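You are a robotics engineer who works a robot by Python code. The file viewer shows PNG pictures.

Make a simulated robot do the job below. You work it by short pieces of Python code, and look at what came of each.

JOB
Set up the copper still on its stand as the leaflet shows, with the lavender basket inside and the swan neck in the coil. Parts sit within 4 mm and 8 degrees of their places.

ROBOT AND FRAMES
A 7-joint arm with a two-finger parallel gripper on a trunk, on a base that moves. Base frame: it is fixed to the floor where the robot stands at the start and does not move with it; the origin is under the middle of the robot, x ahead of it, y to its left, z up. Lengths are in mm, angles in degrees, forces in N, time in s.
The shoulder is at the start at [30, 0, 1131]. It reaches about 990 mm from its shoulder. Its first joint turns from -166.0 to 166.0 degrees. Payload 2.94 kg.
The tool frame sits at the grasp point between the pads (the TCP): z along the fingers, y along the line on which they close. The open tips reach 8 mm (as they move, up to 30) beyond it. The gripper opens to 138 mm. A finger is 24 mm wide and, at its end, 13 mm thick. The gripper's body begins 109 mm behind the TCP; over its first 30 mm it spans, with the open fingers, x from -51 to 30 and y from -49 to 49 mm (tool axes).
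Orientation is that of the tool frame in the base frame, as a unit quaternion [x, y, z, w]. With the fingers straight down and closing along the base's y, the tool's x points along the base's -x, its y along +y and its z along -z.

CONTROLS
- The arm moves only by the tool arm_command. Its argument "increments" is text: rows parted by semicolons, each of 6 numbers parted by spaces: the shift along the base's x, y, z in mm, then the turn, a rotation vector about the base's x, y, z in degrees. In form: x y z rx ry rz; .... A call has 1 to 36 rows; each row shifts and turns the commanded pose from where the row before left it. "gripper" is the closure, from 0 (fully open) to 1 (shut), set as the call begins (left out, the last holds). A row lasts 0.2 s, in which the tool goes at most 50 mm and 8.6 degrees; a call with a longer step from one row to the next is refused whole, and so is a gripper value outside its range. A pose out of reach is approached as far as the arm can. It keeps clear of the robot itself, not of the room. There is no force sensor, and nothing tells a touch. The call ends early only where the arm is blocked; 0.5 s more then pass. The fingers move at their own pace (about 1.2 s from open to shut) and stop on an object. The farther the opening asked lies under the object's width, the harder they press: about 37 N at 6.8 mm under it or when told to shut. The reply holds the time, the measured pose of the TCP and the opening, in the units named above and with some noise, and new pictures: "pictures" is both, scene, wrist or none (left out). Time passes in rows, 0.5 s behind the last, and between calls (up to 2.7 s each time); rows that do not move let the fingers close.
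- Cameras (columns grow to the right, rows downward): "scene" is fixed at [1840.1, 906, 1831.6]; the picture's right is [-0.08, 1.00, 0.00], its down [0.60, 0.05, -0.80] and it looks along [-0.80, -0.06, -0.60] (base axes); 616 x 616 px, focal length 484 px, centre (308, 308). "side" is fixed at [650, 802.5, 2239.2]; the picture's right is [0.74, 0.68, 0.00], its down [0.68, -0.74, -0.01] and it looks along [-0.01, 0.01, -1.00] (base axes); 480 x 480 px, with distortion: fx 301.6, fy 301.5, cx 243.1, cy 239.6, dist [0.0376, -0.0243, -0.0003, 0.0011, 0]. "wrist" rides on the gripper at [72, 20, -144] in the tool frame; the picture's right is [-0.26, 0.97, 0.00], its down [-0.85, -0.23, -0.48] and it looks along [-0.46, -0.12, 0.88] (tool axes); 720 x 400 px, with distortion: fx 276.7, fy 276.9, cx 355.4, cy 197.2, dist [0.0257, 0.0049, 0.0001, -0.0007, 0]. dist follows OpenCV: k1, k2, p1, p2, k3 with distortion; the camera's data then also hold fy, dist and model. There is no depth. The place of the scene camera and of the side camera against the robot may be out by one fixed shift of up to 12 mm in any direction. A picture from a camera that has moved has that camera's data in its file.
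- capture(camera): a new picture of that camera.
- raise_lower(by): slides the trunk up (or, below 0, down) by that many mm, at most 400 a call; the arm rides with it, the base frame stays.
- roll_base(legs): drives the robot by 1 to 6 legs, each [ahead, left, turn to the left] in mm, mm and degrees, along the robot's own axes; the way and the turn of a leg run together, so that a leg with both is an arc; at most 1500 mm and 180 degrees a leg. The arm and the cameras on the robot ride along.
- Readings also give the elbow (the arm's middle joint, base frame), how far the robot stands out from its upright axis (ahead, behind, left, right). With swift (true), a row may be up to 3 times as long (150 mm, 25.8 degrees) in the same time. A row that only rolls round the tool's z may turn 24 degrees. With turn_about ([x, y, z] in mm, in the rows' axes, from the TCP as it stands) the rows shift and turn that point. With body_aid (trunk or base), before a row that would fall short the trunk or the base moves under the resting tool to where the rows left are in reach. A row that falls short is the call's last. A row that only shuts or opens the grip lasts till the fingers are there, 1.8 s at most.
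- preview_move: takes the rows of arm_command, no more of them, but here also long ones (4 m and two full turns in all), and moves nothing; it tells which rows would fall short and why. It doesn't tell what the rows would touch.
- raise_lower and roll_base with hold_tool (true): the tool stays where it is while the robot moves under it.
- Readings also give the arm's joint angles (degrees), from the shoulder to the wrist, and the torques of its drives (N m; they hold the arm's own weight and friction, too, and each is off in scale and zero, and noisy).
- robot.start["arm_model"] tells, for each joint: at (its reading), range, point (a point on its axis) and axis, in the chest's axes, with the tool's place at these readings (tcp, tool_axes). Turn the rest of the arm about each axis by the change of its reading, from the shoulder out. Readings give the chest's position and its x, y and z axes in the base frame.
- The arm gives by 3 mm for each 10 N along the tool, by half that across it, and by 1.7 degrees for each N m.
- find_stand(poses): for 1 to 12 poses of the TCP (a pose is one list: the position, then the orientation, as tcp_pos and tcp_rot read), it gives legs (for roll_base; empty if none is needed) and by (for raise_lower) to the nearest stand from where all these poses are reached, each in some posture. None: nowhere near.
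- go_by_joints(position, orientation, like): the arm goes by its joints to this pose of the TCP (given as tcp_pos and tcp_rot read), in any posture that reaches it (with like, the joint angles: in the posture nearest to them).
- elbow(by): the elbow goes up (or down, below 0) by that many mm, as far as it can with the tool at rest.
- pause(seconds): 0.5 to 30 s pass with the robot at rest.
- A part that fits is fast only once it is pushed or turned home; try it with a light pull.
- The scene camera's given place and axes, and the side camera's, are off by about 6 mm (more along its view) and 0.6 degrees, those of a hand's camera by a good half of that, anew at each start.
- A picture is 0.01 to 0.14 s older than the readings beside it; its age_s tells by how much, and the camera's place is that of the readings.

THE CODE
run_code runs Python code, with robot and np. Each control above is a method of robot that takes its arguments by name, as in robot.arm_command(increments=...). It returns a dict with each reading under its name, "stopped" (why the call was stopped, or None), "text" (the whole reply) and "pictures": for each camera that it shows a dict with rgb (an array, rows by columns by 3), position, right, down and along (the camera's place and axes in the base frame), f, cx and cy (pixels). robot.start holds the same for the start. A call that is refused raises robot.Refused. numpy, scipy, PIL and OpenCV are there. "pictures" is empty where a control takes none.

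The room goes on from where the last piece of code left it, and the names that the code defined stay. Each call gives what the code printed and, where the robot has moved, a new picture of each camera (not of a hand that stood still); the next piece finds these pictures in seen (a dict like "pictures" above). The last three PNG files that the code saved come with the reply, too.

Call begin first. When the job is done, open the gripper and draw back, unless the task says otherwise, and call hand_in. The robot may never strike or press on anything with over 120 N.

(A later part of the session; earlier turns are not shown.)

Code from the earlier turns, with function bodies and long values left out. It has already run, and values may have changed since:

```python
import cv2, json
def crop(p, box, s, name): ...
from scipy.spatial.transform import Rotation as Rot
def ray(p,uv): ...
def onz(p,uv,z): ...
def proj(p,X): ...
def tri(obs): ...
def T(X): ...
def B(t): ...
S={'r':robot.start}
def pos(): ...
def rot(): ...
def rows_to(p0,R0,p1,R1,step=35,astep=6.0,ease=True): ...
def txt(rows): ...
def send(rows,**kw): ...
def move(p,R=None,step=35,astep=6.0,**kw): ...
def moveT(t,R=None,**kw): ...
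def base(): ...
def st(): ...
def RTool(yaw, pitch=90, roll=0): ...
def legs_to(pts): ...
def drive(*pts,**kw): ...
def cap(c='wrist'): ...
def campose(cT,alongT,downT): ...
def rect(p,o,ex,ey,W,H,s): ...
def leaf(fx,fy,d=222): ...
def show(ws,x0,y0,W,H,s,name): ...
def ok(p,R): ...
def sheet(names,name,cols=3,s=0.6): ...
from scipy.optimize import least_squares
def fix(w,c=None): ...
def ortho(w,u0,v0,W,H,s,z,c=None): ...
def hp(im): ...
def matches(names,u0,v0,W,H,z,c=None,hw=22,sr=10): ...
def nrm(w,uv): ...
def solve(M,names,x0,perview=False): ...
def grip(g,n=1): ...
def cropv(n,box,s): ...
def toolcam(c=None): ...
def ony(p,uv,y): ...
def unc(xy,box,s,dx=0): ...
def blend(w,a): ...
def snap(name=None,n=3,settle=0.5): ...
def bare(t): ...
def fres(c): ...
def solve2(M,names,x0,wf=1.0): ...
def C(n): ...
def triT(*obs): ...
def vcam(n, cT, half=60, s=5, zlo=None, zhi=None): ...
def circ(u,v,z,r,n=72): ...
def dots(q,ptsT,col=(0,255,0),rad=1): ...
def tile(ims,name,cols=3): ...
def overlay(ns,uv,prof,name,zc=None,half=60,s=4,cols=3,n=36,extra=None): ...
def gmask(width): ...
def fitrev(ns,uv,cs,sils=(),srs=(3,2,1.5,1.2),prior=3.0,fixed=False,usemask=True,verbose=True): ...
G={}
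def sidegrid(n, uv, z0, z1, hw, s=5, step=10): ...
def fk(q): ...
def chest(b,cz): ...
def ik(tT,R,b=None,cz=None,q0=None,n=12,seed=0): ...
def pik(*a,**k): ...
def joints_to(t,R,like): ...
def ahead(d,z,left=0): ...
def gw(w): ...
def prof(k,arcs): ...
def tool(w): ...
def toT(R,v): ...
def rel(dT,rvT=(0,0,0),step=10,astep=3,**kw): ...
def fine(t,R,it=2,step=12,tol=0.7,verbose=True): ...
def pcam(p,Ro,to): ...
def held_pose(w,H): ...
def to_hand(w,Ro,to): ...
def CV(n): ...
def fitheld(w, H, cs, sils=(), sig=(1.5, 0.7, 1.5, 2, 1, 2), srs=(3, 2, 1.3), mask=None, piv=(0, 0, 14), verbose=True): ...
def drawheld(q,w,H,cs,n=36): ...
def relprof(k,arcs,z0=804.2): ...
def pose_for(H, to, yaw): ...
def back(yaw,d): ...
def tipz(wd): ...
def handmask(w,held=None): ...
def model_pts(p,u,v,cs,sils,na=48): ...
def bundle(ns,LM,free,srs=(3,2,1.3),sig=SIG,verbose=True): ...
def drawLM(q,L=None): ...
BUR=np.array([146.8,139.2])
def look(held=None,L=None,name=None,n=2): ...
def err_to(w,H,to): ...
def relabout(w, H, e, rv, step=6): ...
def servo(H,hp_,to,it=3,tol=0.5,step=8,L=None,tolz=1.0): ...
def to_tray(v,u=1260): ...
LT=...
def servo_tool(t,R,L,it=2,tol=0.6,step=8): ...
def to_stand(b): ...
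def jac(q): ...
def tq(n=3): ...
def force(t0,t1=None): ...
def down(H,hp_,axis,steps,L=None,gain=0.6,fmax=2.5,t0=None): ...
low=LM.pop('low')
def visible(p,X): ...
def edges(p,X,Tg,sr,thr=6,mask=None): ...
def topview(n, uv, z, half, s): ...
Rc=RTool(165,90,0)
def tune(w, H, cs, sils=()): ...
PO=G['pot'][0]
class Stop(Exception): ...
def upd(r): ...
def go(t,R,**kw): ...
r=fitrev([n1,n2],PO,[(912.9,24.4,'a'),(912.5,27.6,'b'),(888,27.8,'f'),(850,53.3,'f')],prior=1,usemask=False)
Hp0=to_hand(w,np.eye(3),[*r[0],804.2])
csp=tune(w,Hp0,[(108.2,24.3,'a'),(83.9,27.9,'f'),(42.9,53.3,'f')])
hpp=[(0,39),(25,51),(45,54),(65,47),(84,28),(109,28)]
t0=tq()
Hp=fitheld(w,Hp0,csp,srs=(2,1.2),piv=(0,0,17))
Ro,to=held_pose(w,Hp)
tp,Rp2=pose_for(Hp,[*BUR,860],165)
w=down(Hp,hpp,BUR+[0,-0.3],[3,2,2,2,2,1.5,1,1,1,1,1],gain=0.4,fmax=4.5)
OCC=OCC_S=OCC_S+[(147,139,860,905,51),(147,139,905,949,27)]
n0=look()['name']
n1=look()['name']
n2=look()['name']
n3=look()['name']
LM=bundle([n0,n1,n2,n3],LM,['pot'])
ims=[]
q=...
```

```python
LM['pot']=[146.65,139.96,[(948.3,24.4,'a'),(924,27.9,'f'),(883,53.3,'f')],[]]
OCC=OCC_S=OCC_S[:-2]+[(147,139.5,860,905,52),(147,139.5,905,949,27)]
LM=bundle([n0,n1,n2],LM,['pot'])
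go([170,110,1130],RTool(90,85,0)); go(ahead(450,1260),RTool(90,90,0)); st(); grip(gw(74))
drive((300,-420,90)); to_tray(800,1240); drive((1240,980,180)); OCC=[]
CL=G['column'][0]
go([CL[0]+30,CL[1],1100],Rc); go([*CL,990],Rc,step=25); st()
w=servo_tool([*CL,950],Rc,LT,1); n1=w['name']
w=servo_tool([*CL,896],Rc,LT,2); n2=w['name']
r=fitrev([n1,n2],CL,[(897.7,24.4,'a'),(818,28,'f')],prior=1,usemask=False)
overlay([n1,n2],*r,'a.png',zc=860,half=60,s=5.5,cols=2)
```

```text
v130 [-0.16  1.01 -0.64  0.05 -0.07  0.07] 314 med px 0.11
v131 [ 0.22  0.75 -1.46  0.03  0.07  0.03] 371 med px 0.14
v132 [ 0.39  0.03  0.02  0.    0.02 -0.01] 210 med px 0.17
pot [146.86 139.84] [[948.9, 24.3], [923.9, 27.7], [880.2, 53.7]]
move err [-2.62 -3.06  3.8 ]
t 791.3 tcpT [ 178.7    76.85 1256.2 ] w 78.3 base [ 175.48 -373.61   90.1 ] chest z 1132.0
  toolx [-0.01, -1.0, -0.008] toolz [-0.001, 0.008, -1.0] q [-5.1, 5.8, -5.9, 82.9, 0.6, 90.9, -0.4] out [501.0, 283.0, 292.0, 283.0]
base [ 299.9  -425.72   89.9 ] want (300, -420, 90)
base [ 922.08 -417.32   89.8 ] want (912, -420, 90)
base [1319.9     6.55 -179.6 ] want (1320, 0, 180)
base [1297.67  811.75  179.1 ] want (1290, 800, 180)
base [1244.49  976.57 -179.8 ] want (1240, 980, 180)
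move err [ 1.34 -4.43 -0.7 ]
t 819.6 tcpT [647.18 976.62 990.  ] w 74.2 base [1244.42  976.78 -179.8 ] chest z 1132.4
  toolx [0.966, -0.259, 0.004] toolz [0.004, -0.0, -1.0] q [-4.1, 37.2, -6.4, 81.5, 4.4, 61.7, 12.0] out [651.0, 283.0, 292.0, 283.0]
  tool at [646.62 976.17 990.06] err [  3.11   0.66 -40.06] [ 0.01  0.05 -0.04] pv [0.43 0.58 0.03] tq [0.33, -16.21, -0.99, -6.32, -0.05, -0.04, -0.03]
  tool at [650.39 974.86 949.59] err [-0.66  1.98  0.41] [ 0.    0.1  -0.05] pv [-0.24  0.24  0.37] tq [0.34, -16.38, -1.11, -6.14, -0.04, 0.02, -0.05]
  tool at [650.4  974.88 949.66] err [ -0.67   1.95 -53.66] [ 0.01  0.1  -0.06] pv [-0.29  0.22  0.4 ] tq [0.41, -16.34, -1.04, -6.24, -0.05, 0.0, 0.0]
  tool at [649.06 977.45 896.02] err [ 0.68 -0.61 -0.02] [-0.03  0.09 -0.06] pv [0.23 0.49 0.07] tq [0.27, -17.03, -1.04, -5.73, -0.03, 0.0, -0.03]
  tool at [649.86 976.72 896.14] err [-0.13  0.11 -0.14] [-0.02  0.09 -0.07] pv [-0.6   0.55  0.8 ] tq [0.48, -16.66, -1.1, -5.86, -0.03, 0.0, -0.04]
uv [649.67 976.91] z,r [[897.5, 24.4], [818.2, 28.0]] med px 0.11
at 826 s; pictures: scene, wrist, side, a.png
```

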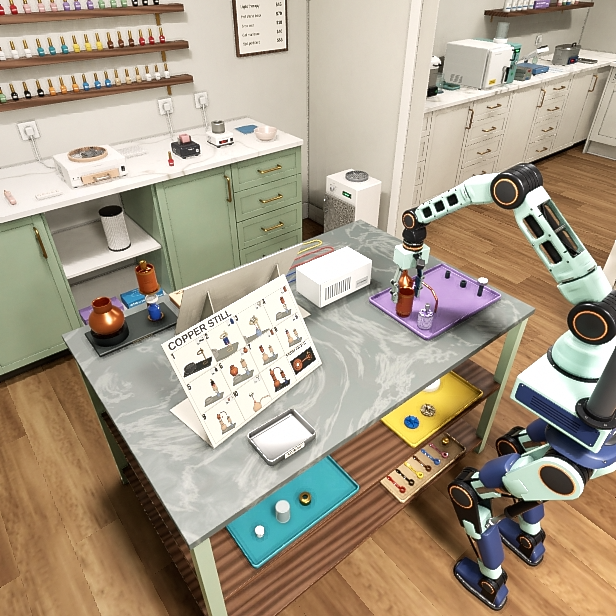

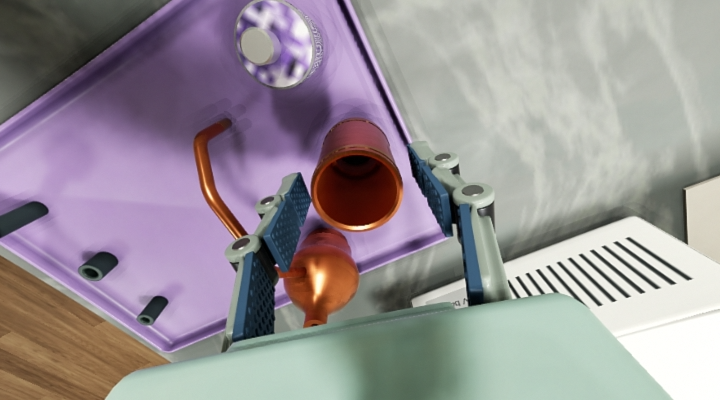

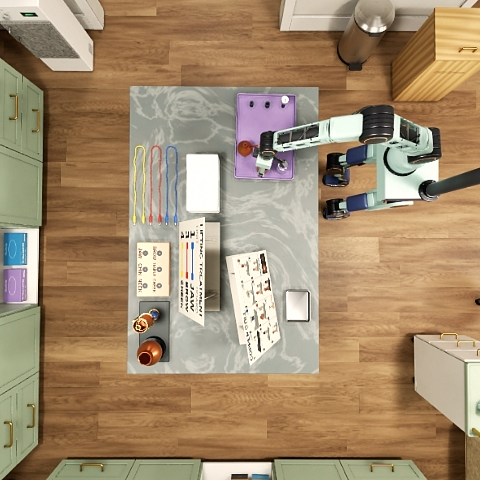

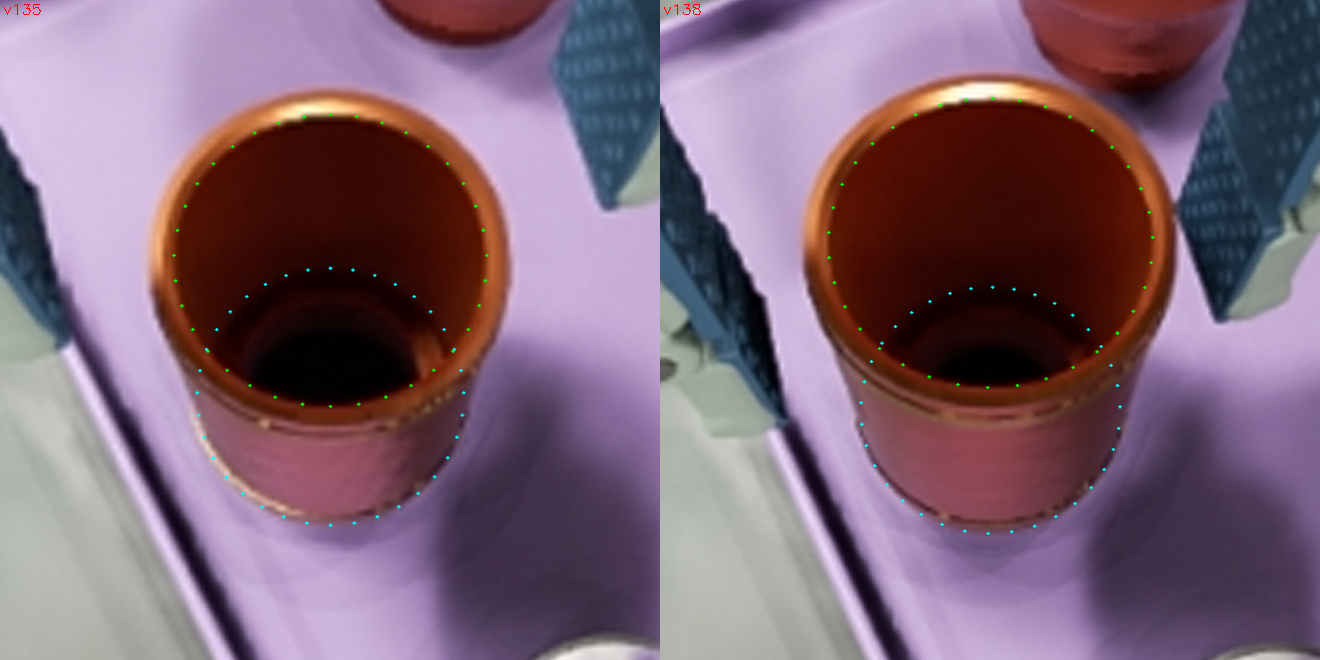

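```python
Hl0=to_hand(w,np.eye(3),[*r[0],804.2]);print(Hl0[1])
csl=tune(w,Hl0,[(93.3,24.4,'a'),(14,28,'f')]); hpl=[(0,24),(12,28.5),(94,28.5)]
grip(gw(61));grip(gw(47));print(S['r']['width']); t0=tq()
del LT['column']
rel([0,0,30],step=6); w=look((Hl0,hpl),LT); print(force(t0))
Hl=fitheld(w,Hl0,csl,srs=(2,1.2),piv=(0,0,14)); Ro,to=held_pose(w,Hl);print(to,Ro[:,2]*57.3)
go([*CL,1080],Rc); go(ahead(450,1280),RTool(180,90,0))
to_stand((170,-380,90)); OCC=list(OCC_S)
PT_=np.array(LM['pot'][:2])
tl,Rl2=pose_for(Hl,[*PT_,965],165);print(tl)
go(tl+[0,-15,160],Rl2); go(tl+[0,0,25],Rl2,step=25); st()
w=servo(Hl,hpl,[*PT_,968],1)
H2=fitheld(w,Hl,csl,srs=(2,1.2),piv=(0,0,14))
w=servo(Hl,hpl,[*PT_,956],1,step=6)
q=vcam(w['name'],[*PT_,960],70,5.5);drawLM(q);drawheld(q,w,Hl,csl);tile([q['rgb']],'a.png',1)
```

```text
[-0.36 -0.06 91.94]
tuned [(93.3, 24.44, 'a'), (14, 28.04, 'f')]
55.6
[ 0.31 -0.49 -1.55]
held change [ 0.12  0.32 -0.22  0.58  0.08 -0.01] +- [0.16 0.09 0.33 0.19 0.15 2.  ] med px 0.09 72
[650.05 976.36 834.72] [-0.05 -0.31 57.3 ]
move err [ 1.49 -0.3  -3.4 ]
base [1288.14  798.37  179.6 ] want (1290, 800, 180)
base [1326.92    0.73 -179.4 ] want (1320, 0, 180)
base [ 910.31 -433.27   91.5 ] want (912, -420, 90)
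base [ 179.88 -379.45   89.2 ] want (170, -380, 90)
[ 147.08  140.12 1056.72]
t 863.6 tcpT [ 145.98  138.36 1081.4 ] w 55.6 base [ 179.88 -379.45   89.2 ] chest z 1131.1
  toolx [0.967, -0.255, -0.0] toolz [-0.003, -0.01, -1.0] q [-1.3, 19.7, 4.3, 93.5, -1.4, 67.3, -69.9] out [570.0, 283.0, 292.0, 283.0]
  part at [145.03 138.49 990.4 ] err [  1.83   1.35 -22.4 ] tilt [ 0.09 -0.03] pv [-0.08  0.77 -0.31] w 55.6
  part at [148.79 141.05 968.73] err [-1.93 -1.2  -0.73] tilt [ 0.12 -0.02] pv [-0.06  0.83 -0.52] w 55.6
held change [-0.13 -0.09  0.14  0.26 -0.06  0.  ] +- [0.16 0.09 0.34 0.19 0.14 2.  ] med px 0.10 72
  part at [148.79 141.09 968.86] err [ -1.93  -1.25 -12.86] tilt [ 0.11 -0.03] pv [-0.1   0.82 -0.55] w 55.6
  part at [146.36 139.69 955.23] err [0.5  0.15 0.77] tilt [ 0.1  -0.01] pv [-1.17  0.47 -1.13] w 55.6
at 868 s; pictures: scene, wrist, side, a.png
```

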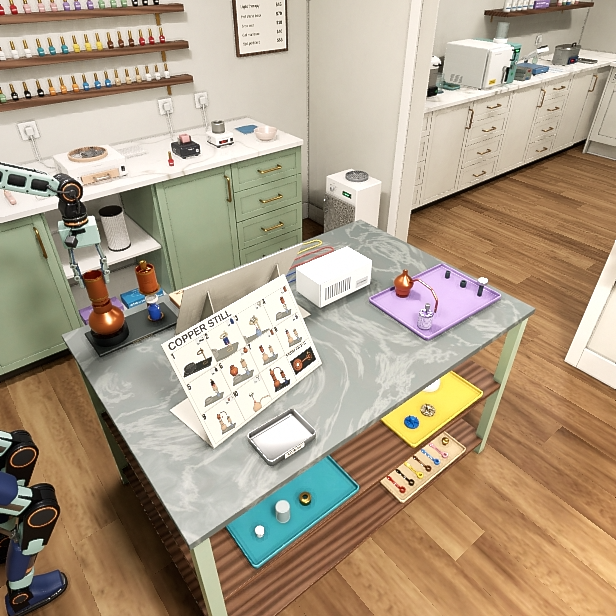

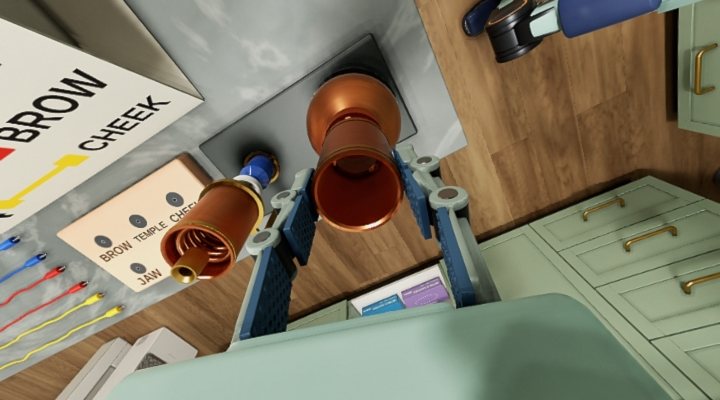

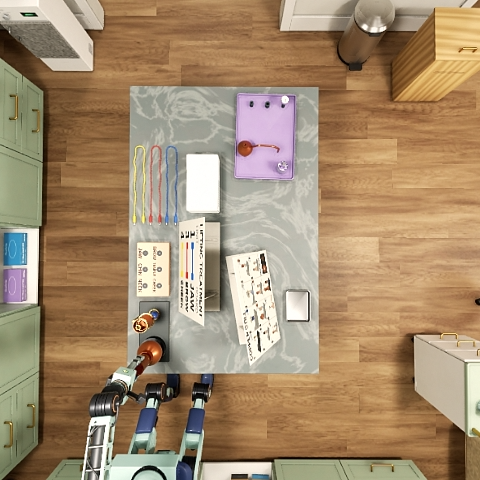

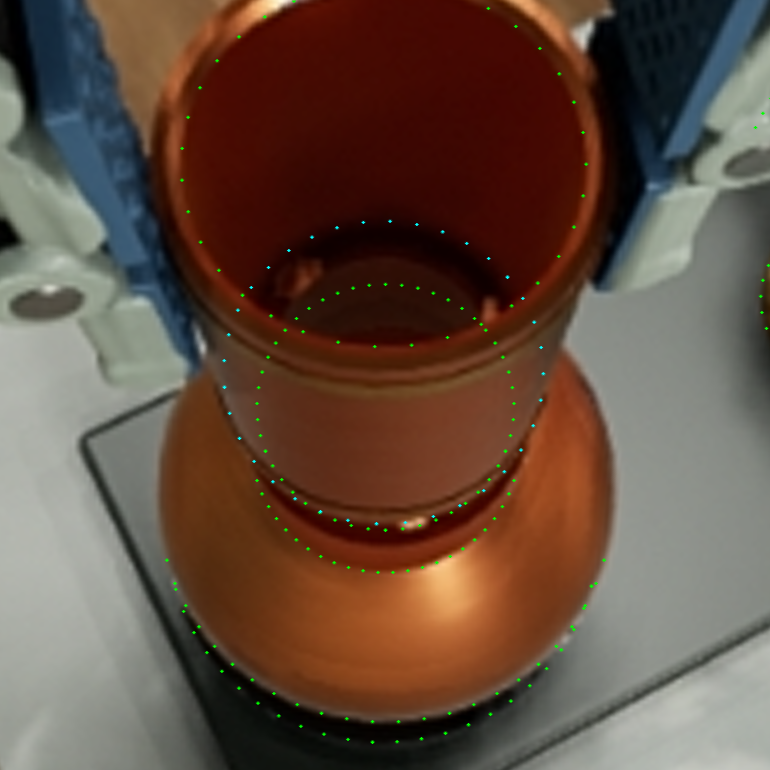

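```python
w=down(Hl,hpl,PT_,[3,2,1.5,1.5,1.5,1.5,2,2,1.5,1.5,1,1,1,1,1,1],gain=0.35,fmax=3.5)
H2=fitheld(w,Hl,csl,srs=(2,1.2),piv=(0,0,14))
```

```text
part at [146.36 139.67 955.22] err [0.5  0.17] tilt [ 0.11 -0.  ] F [ 0.1 -0.  -0. ] w 55.6
  part at [146.39 139.8  953.31] err [0.47 0.04] tilt [ 0.11 -0.04] F [-0.   0.1  0.1] w 55.6
  part at [146.62 139.73 950.37] err [0.25 0.11] tilt [ 0.06 -0.03] F [ 0.   0.1 -0. ] w 55.6
  part at [146.48 139.54 949.34] err [0.38 0.3 ] tilt [ 0.07 -0.03] F [0.  0.2 0.1] w 55.6
  part at [146.44 139.63 948.72] err [0.43 0.22] tilt [ 0.11 -0.03] F [ 0.   0.2 -0.2] w 55.6
  part at [146.48 139.8  946.9 ] err [0.39 0.05] tilt [ 0.09 -0.04] F [-0.   0.2 -0.2] w 55.6
  part at [146.55 140.1  944.33] err [ 0.31 -0.26] tilt [ 0.09 -0.05] F [-0.   0.1  0.2] w 55.6
  part at [146.58 139.53 943.13] err [0.28 0.31] tilt [ 0.03 -0.01] F [-0.1  0.8  0.1] w 55.6
  part at [146.64 139.59 941.06] err [0.22 0.25] tilt [ 0.09 -0.04] F [ 0.   0.4 -0.4] w 55.6
  part at [146.66 139.82 938.93] err [0.2  0.02] tilt [ 0.09 -0.  ] F [ 0.   0.3 -0.2] w 55.6
  part at [147.18 139.91 938.05] err [-0.32 -0.07] tilt [ 0.02 -0.14] F [-1.   0.6  0.2] w 55.6
  part at [147.4  139.86 936.54] err [-0.54 -0.02] tilt [ 0.03 -0.18] F [-1.4  1.2 -0.1] w 55.6
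  part at [147.45 139.83 935.66] err [-0.58  0.01] tilt [ 0.08 -0.13] F [-0.6  0.5  0. ] w 55.6
  part at [147.54 139.92 935.23] err [-0.68 -0.08] tilt [ 0.04 -0.06] F [-0.1  0.3  0.7] w 55.6
  part at [147.41 140.35 935.34] err [-0.54 -0.51] tilt [0.01 0.01] F [ 1.4 -1.   4.3] w 55.6
held change [-0.47 -0.1   0.49  0.13 -0.78 -0.03] +- [0.17 0.09 0.36 0.18 0.16 2.  ] med px 0.15 72
at 884 s; pictures: scene, wrist, side
```

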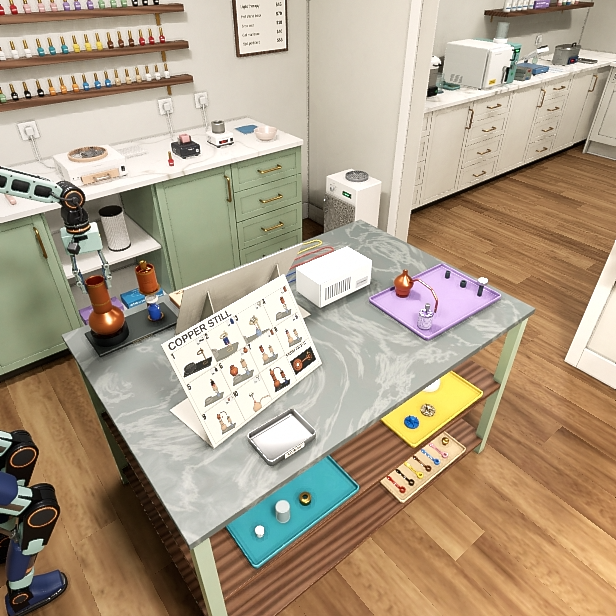

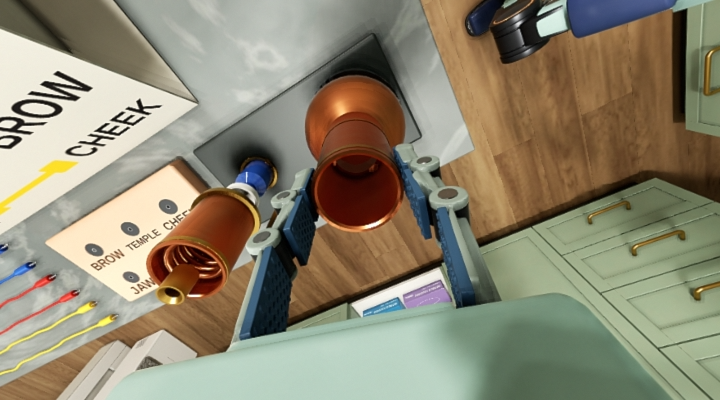

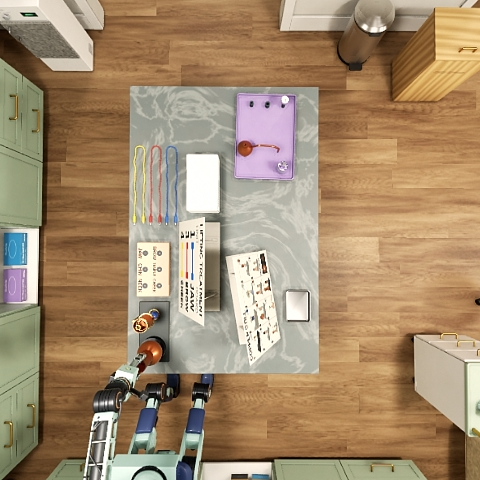

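```python
rel([0,0,0.8]); grip(gw(61)); grip(gw(78))
OCC=OCC_S=OCC_S+[(147,139.8,949,1029,27)]
LM['pot'][2]=LM['pot'][2][1:]
n0=look()['name']
rel([0,0,50],step=10); n1=look()['name']
rel([-40,10,10],step=15); n4=look()['name']
go([150,130,1100],RTool(90,90,0)); n2=look()['name']
go([215,90,1080],RTool(120,65,0)); go([240,80,1010],RTool(135,55,0)); n3=look()['name']; st()
LM['column']=[147,139.9,[(1028.7,24.4,'a'),(1015,27.8,None),(962,27.8,None)],[(1,2)]]
LM=bundle([n0,n1,n2,n3,n4],LM,['column','pot'])
ims=[]
for n in (n1,n4,n2,n3):
    q=vcam(n,[*BUR,975 if n==n3 else 1000],80,4);drawLM(q);ims.append(q['rgb'])
tile(ims,'a.png',2)
```

```text
move err [-0.97 -3.2  -2.  ]
t 898.1 tcpT [ 242.36   80.99 1009.7 ] w 78.6 base [ 179.88 -379.45   89.2 ] chest z 1131.1
  toolx [0.584, -0.575, -0.572] toolz [-0.406, 0.404, -0.82] q [16.5, 12.2, -12.1, 127.7, 56.0, 45.1, -117.0] out [513.0, 283.0, 292.0, 283.0]
v159 [-0.56  0.83 -0.42  0.1   0.09  0.1 ] 422 med px 0.14
v160 [-0.29  0.72 -0.46  0.12 -0.    0.07] 455 med px 0.14
v162 [ 0.55  0.77 -0.72  0.04  0.05 -0.  ] 357 med px 0.20
v163 [ 0.37  0.71 -0.54 -0.09  0.07 -0.04] 271 med px 0.25
v161 [ 0.1  -0.04 -0.54  0.09 -0.07  0.03] 486 med px 0.13
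column [147.67 139.97] [[1028.8, 24.3], [1015.0, 27.8], [962.0, 28.3]]
pot [147.45 139.49] [[924.3, 27.6], [878.7, 53.5]]
at 898 s; pictures: scene, wrist, side, a.png
```

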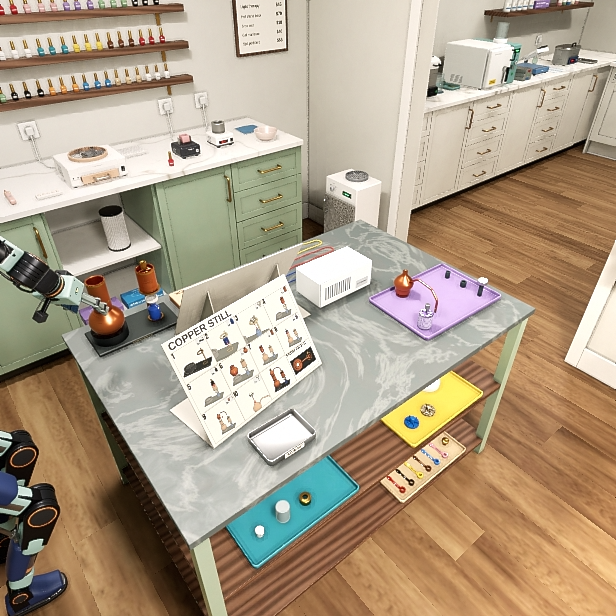

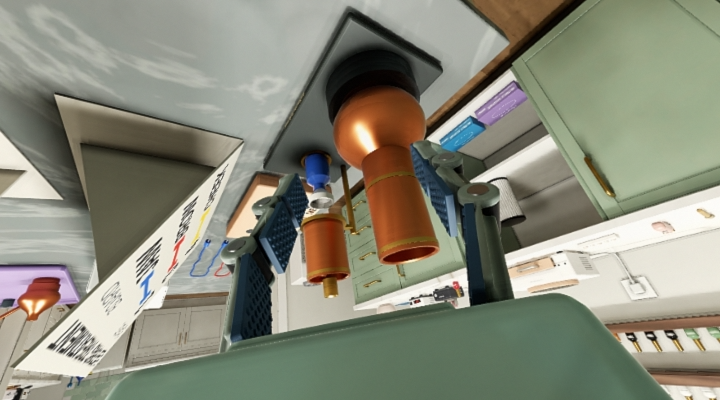

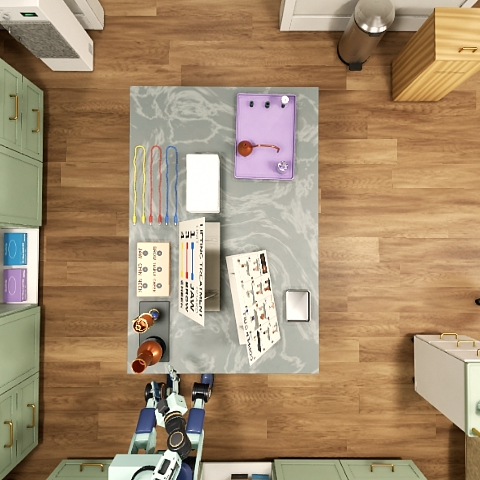

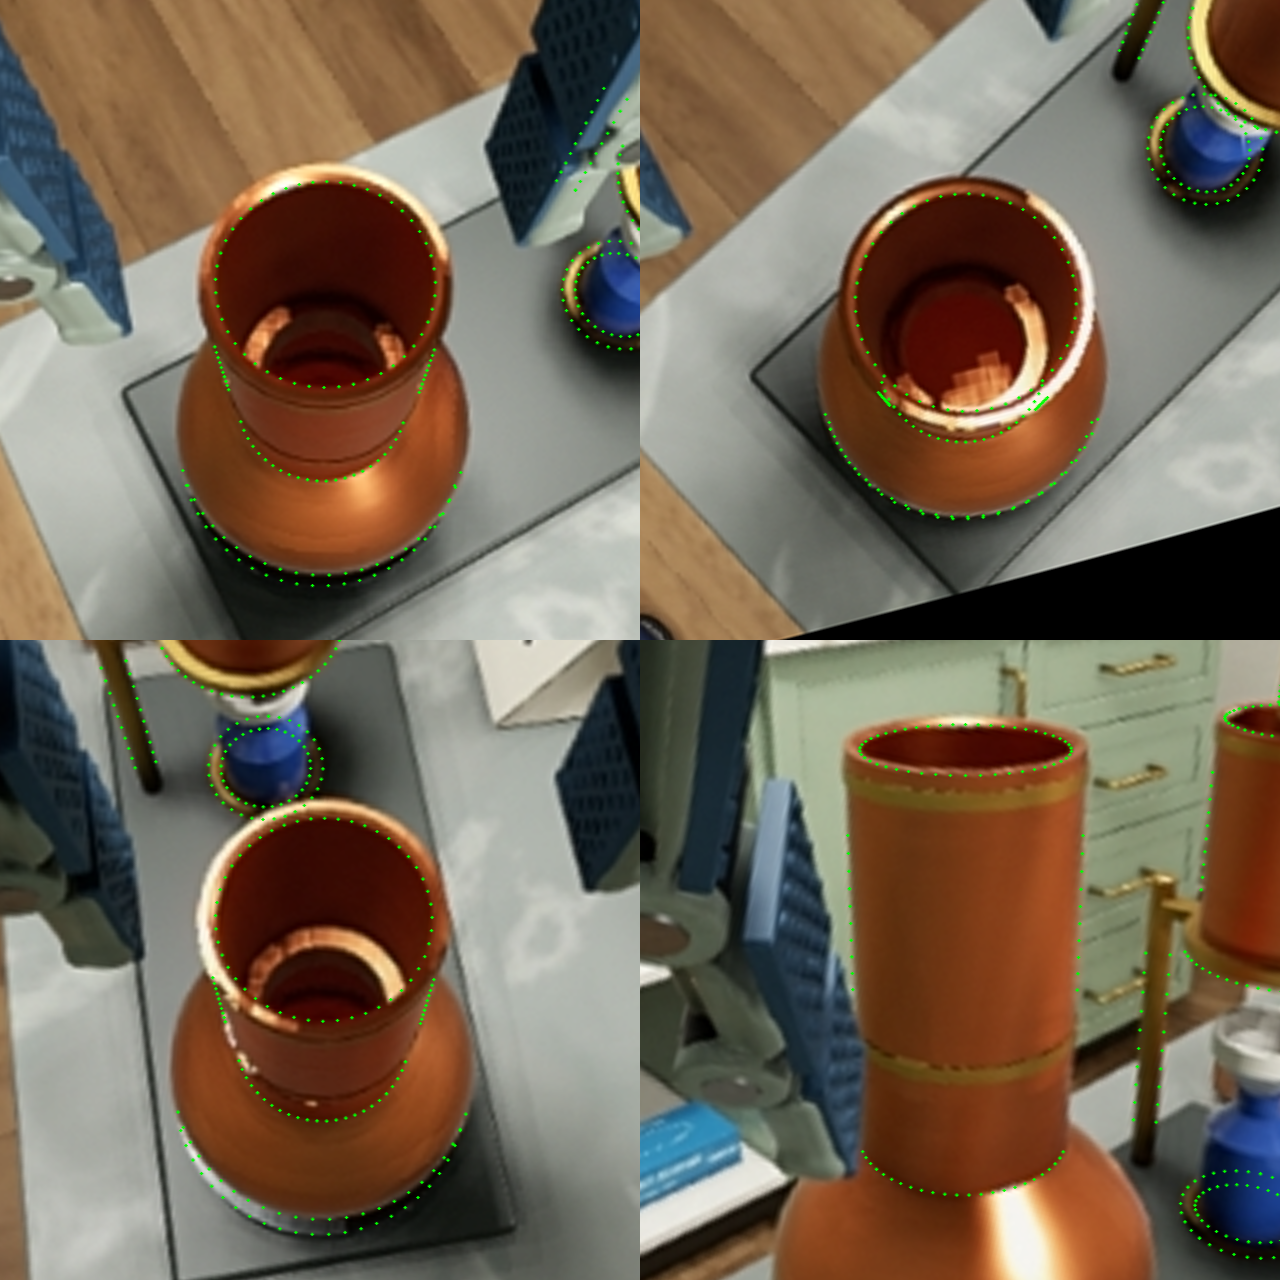

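```python
CC=np.array(LM['column'][:2])
ims=[]
for n in (n1,n4,n2):
    q=vcam(n,[*CC,965],35,6.5)
    for z,col in ((947,(0,255,0)),(955,(0,255,255))): dots(q,circ(*CC,z,19.5,36),col); dots(q,circ(*CC,z,24.3,36),col)
    ims.append(q['rgb'])
tile(ims,'a.png',3)
print(fitrev([n1,n4,n2],CC,[(951,19.5,'b'),(1028.8,24.3,'a')],prior=5)[1])
go([245,90,1130],RTool(120,75,0)); go(ahead(450,1260),RTool(90,90,0)); st(); grip(gw(34))
drive((300,-420,90)); to_tray(800,1240); drive((1250,980,180)); OCC=[]
BS=G['basket'][0]
go([BS[0],BS[1],1100],Rc); go([*BS,990],Rc,step=25); st()
w=servo_tool([*BS,950],Rc,LT,1); n1=w['name']
w=servo_tool([*BS,911.5],Rc,LT,3); n2=w['name']
r=fitrev([n1,n2],BS,[(895,7.7,'b'),(879.5,7.9,'f'),(859.3,23.5,'b'),(805,23.5,'f')],prior=1,usemask=False)
overlay([n1,n2],*r,'b.png',zc=860,half=50,s=6.5,cols=2)
```

```text
uv [147.56 140.01] z,r [[953.5, 19.1], [1028.3, 24.4]] med px 0.17
[(np.float64(953.5477447703504), np.float64(19.054309211301558)), (np.float64(1028.3060063282242), np.float64(24.38017180231454))]
t 902.3 tcpT [ 184.25   70.48 1261.6 ] w 78.6 base [ 179.88 -379.45   89.2 ] chest z 1131.1
  toolx [-0.003, -1.0, -0.006] toolz [0.004, 0.006, -1.0] q [-5.2, 5.3, -5.4, 83.0, 0.3, 91.4, -0.5] out [498.0, 283.0, 292.0, 283.0]
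base [ 299.92 -413.2    90.5 ] want (300, -420, 90)
base [ 899.11 -419.9    90.7 ] want (912, -420, 90)
base [1309.19   -5.61 -180.  ] want (1320, 0, 180)
base [1299.56  779.21  178.2 ] want (1290, 800, 180)
base [1255.    986.74 -179.5 ] want (1250, 980, 180)
t 930.7 tcpT [741.35 980.74 990.6 ] w 33.7 base [1254.99  987.02 -179.5 ] chest z 1132.2
  toolx [0.967, -0.255, -0.004] toolz [-0.004, 0.0, -1.0] q [-5.4, 24.5, -5.8, 102.6, 2.9, 52.7, 13.5] out [564.0, 283.0, 292.0, 283.0]
  tool at [741.04 980.78 990.79] err [  0.04  -1.09 -40.79] [-0.04 -0.33 -0.2 ] pv [-0.24  0.8   0.22] tq [0.38, -13.19, -0.7, -5.98, 0.0, 0.0, -0.04]
  tool at [741.2  979.48 950.5 ] err [-0.12  0.21 -0.5 ] [-0.08 -0.24  0.26] pv [-0.12  0.75  0.81] tq [0.38, -13.65, -0.83, -5.59, -0.06, -0.05, -0.03]
  tool at [741.22 979.42 950.56] err [ -0.14   0.27 -39.06] [-0.09 -0.24  0.25] pv [-0.08  0.67  0.82] tq [0.4, -13.58, -0.76, -5.63, -0.04, -0.01, -0.04]
  tool at [740.44 981.13 911.47] err [ 0.64 -1.44  0.03] [-0.11  0.28  0.02] pv [-0.21  0.49  0.44] tq [0.39, -14.39, -0.87, -5.19, -0.06, -0.01, -0.03]
  tool at [741.39 979.2  911.58] err [-0.31  0.49 -0.08] [-0.11  0.22  0.03] pv [-0.82  1.13  0.79] tq [0.42, -13.95, -0.81, -5.21, -0.02, 0.03, -0.02]
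uv [740.76 979.52] z,r [[894.8, 7.3], [883.5, 9.3], [859.6, 22.4], [805.0, 23.4]] med px 0.27
at 937 s; pictures: scene, wrist, side, a.png, b.png
```

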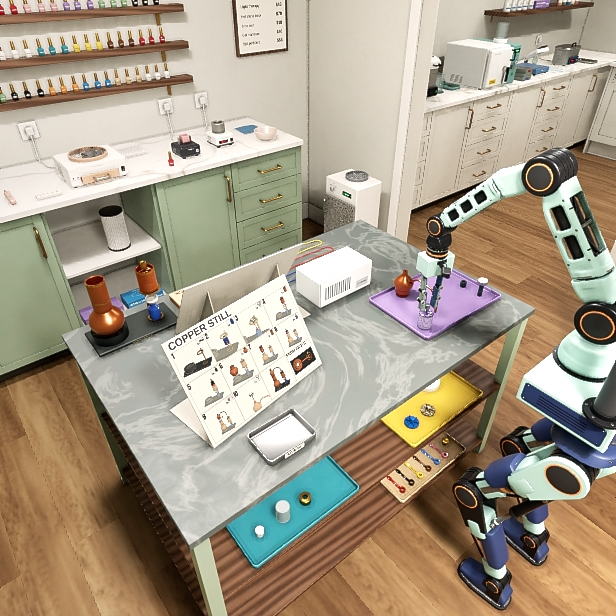

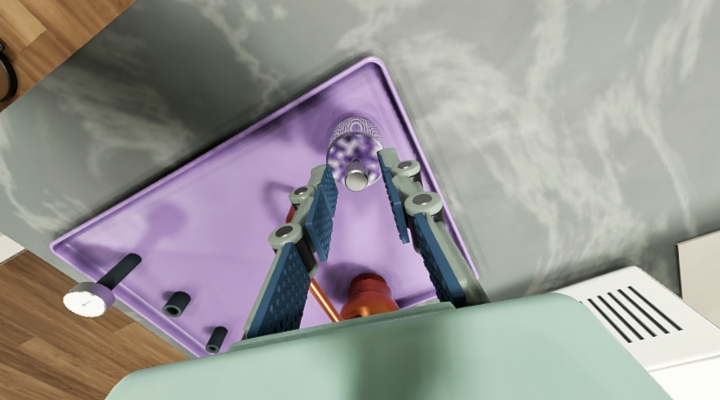

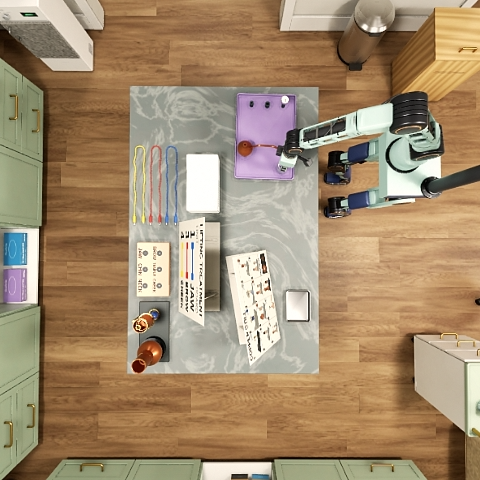

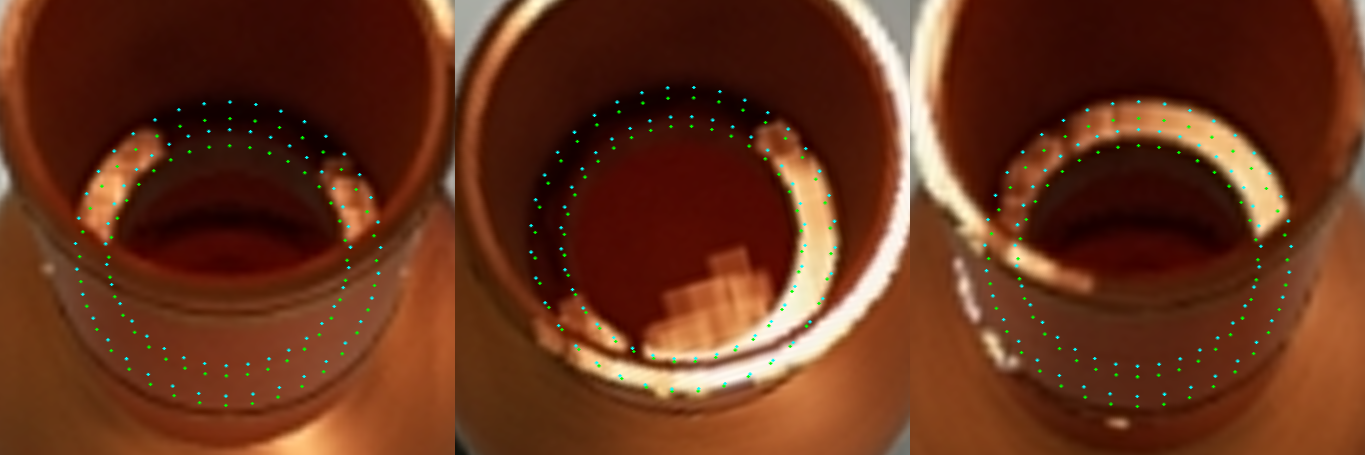

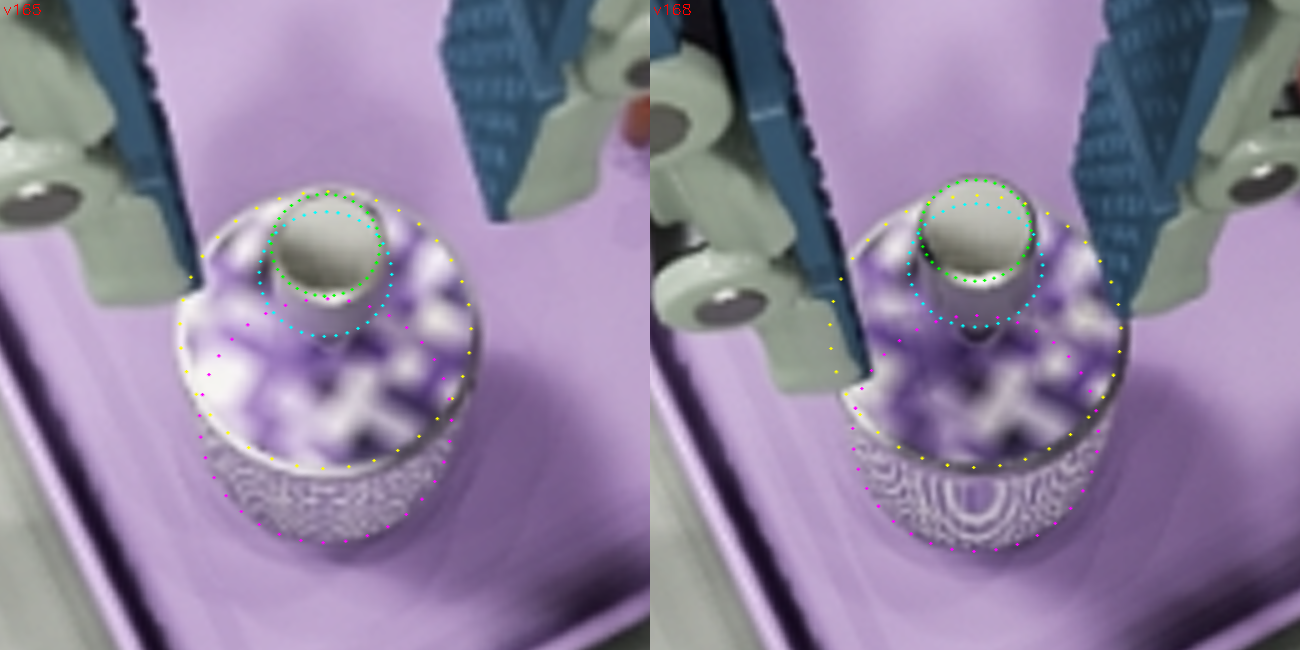

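```python
Hs0=to_hand(w,np.eye(3),[*BS,804.2]);print(Hs0[1]); w0=w
hps=[(0,24),(56,24),(57,8),(91,8)]
def track(wa,wb,H,pts,hw=7,sig=(1,0.7,1,1.5,1.5,1),piv=(0,0,22)):
    # follow patches on the held part from one picture to the next and solve for its shift in the hand
    tc=toolcam(); X=np.array(pts,float)@H[0].T+H[1]; a=proj(tc,X).astype(np.float32)
    g=lambda w:cv2.cvtColor(w['rgb'],cv2.COLOR_RGB2GRAY).astype(np.float32)
    A,Bm=g(wa),g(wb); D=[];Wt=[]
    for x,y in a:
        t=cv2.resize(cv2.getRectSubPix(A,(2*hw+1,2*hw+1),(float(x),float(y))),None,fx=8,fy=8,interpolation=cv2.INTER_CUBIC)
        s=cv2.resize(cv2.getRectSubPix(Bm,(2*hw+9,2*hw+9),(float(x),float(y))),None,fx=8,fy=8,interpolation=cv2.INTER_CUBIC)
        _,mx,_,(px,py)=cv2.minMaxLoc(cv2.matchTemplate(s,t,cv2.TM_CCOEFF_NORMED)); D.append((px/8-4,py/8-4));Wt.append(mx)
    D=np.array(D);Wt=np.array(Wt);print('shifts',D.tolist(),Wt);piv=np.array(piv,float)
    def mk(x):
        d=Rot.from_rotvec(np.radians(x[3:])).as_matrix(); return d@H[0], d@(H[1]-piv)+piv+x[:3]
    def f(x):
        h=mk(x); return np.r_[((proj(tc,np.array(pts,float)@h[0].T+h[1])-a-D)*(Wt>0.7)[:,None]/0.2).ravel(),x/np.array(sig)]
    s=least_squares(f,np.zeros(6),loss='soft_l1');print('change',s.x); return mk(s.x)
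cd=np.array([np.cos(np.radians(0)),np.sin(np.radians(0)),0])
ptsS=[(0,0,90.8),(14,0,55.5),(12,8,55.5),(12,-8,55.5),(23.4,0,1)]
grip(gw(21));grip(gw(8));print(S['r']['width']); t0=tq()
del LT['basket']
rel([0,0,30],step=6); w=look((Hs0,hps),LT); print(force(t0)); w1=w
Hs=track(w0,w,Hs0,ptsS,hw=6); Ro,to=held_pose(w,Hs);print(to,Ro[:,2]*57.3)
css=[(90.8,7.7,'b'),(55.3,23.4,'f'),(0.8,23.4,'f')]
ims=[]
for ww,H in ((w0,Hs0),(w,Hs)):
    q=vcam(ww['name'],held_pose(ww,H)[1]+[0,0,50],45,7.5);drawheld(q,ww,H,css);ims.append(q['rgb'])
tile(ims,'a.png',2)
```

```text
[ -0.77  -0.09 107.38]
16.2
[0.53 0.23 0.34]
shifts [[-0.25, 4.0], [0.0, -0.25], [0.125, -0.25], [-0.375, 0.0], [-0.125, -1.125]] [0.88 0.99 0.99 0.92 0.93]
change [-0.39 -0.24 -0.29 -0.34  1.11  0.17]
[741.99 979.46 832.92] [-0.85  0.78 57.29]
at 941 s; pictures: scene, wrist, side, a.png
```

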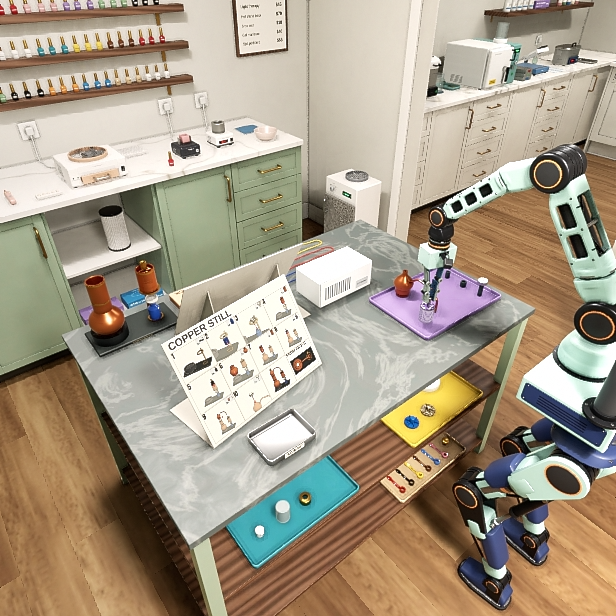

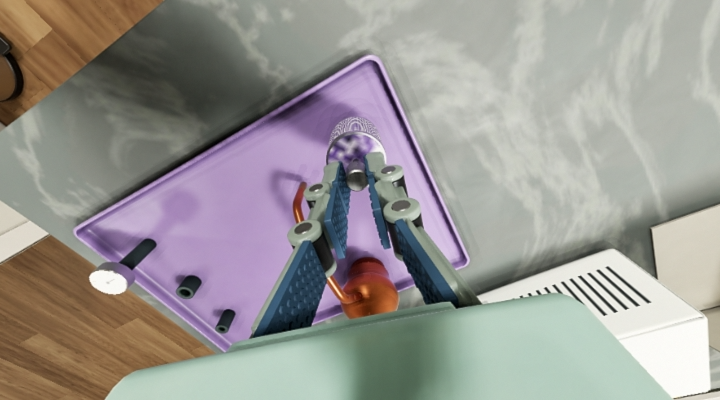

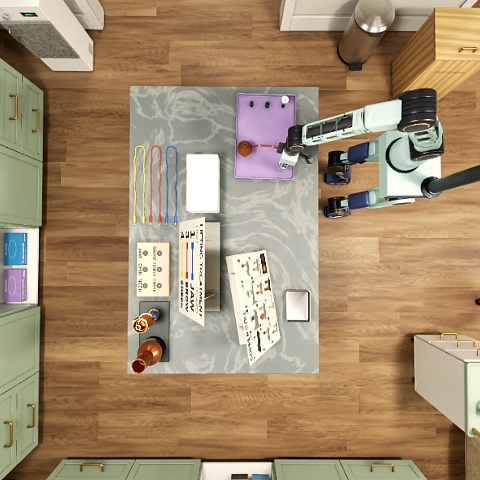

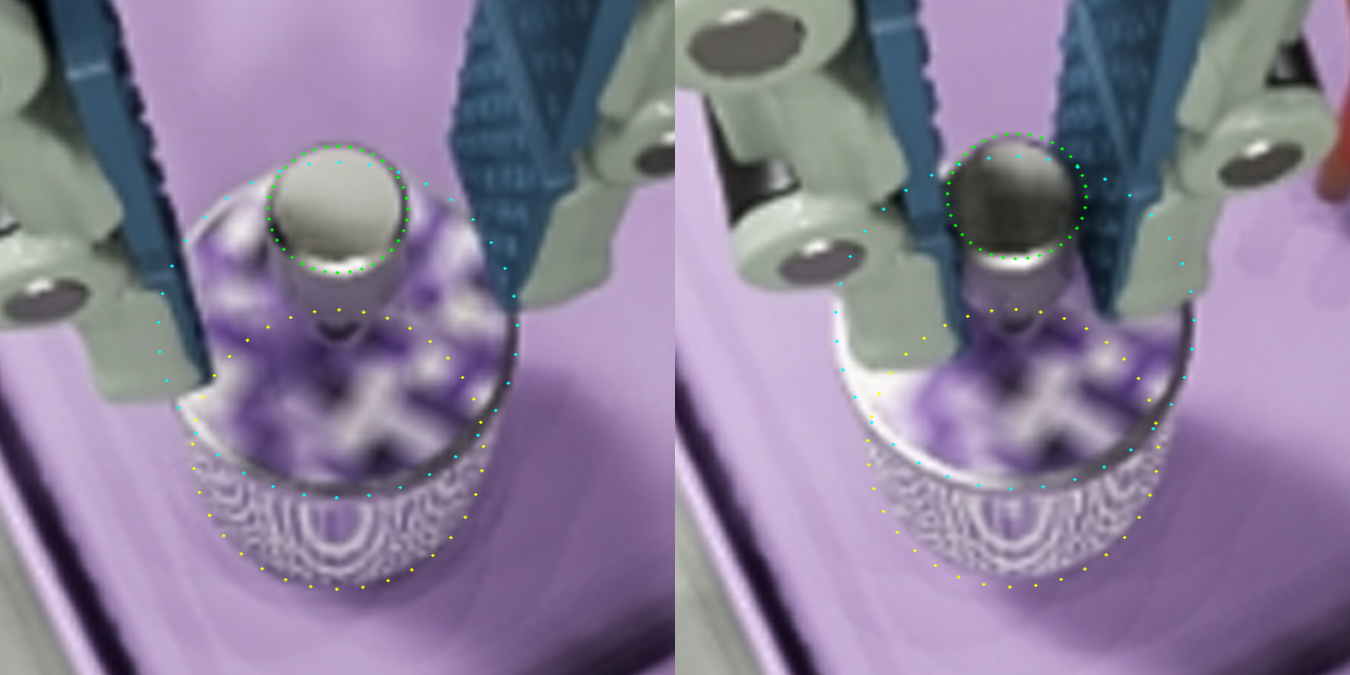

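```python
ptsS=[(14,0,55.5),(12,8,55.5),(13,-5,55.5)]
Hs=track(w0,w1,Hs0,ptsS,hw=6,sig=(0.5,0.5,0.5,0.5,0.5,1))
go([*BS,1080],Rc); go(ahead(450,1280),RTool(180,90,0))
to_stand((170,-390,90)); OCC=list(OCC_S)
ts,Rs2=pose_for(Hs,[*CC,1045],165);print(ts)
go(ts+[0,-15,110],Rs2); go(ts+[0,0,20],Rs2,step=25); st()
w=servo(Hs,hps,[*CC,1048],1)
H2=track(w1,w,Hs,ptsS,hw=6,sig=(0.5,0.5,0.5,0.5,0.5,1))
w=servo(Hs,hps,[*CC,1036],1,step=6)
q=vcam(w['name'],[*CC,1050],55,7);drawLM(q);drawheld(q,w,Hs,css);tile([q['rgb']],'a.png',1)
```

```text
shifts [[0.0, -0.25], [0.125, -0.25], [0.0, -0.25]] [0.99 0.99 0.99]
change [ 0.13  0.07  0.08 -0.05  0.06 -0.1 ]
base [1286.68  794.    179.2 ] want (1290, 800, 180)
base [1319.31   32.99  179.3 ] want (1320, 0, 180)
base [ 912.13 -412.61   89.4 ] want (912, -420, 90)
base [ 187.8  -388.56   90.3 ] want (170, -390, 90)
[ 147.88  139.56 1152.46]
t 972.8 tcpT [ 147.61  140.12 1172.2 ] w 16.2 base [ 188.02 -388.62   90.3 ] chest z 1132.4
  toolx [0.965, -0.263, 0.001] toolz [0.001, -0.003, -1.0] q [-0.8, 19.0, 4.4, 79.4, -1.6, 81.7, -69.2] out [583.0, 283.0, 292.0, 283.0]
  part at [ 148.15  139.46 1066.12] err [ -0.48   0.51 -18.12] tilt [0.17 0.03] pv [0.09 0.15 0.08] w 16.2
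  part at [ 147.31  139.48 1047.09] err [0.36 0.49 0.91] tilt [0.14 0.01] pv [-0.65  0.31 -0.02] w 16.2
shifts [[0.125, 0.0], [0.125, -0.125], [0.125, -0.125]] [1.   0.99 1.  ]
change [ 0.02  0.08  0.02 -0.04  0.01  0.04]
  part at [ 147.26  139.51 1047.15] err [  0.41   0.45 -11.15] tilt [0.13 0.01] pv [-0.63  0.35 -0.01] w 16.2
  part at [ 148.04  140.31 1036.23] err [-0.37 -0.34 -0.23] tilt [ 0.11 -0.01] pv [0.44 0.28 0.18] w 16.2
at 976 s; pictures: scene, wrist, side, a.png
```

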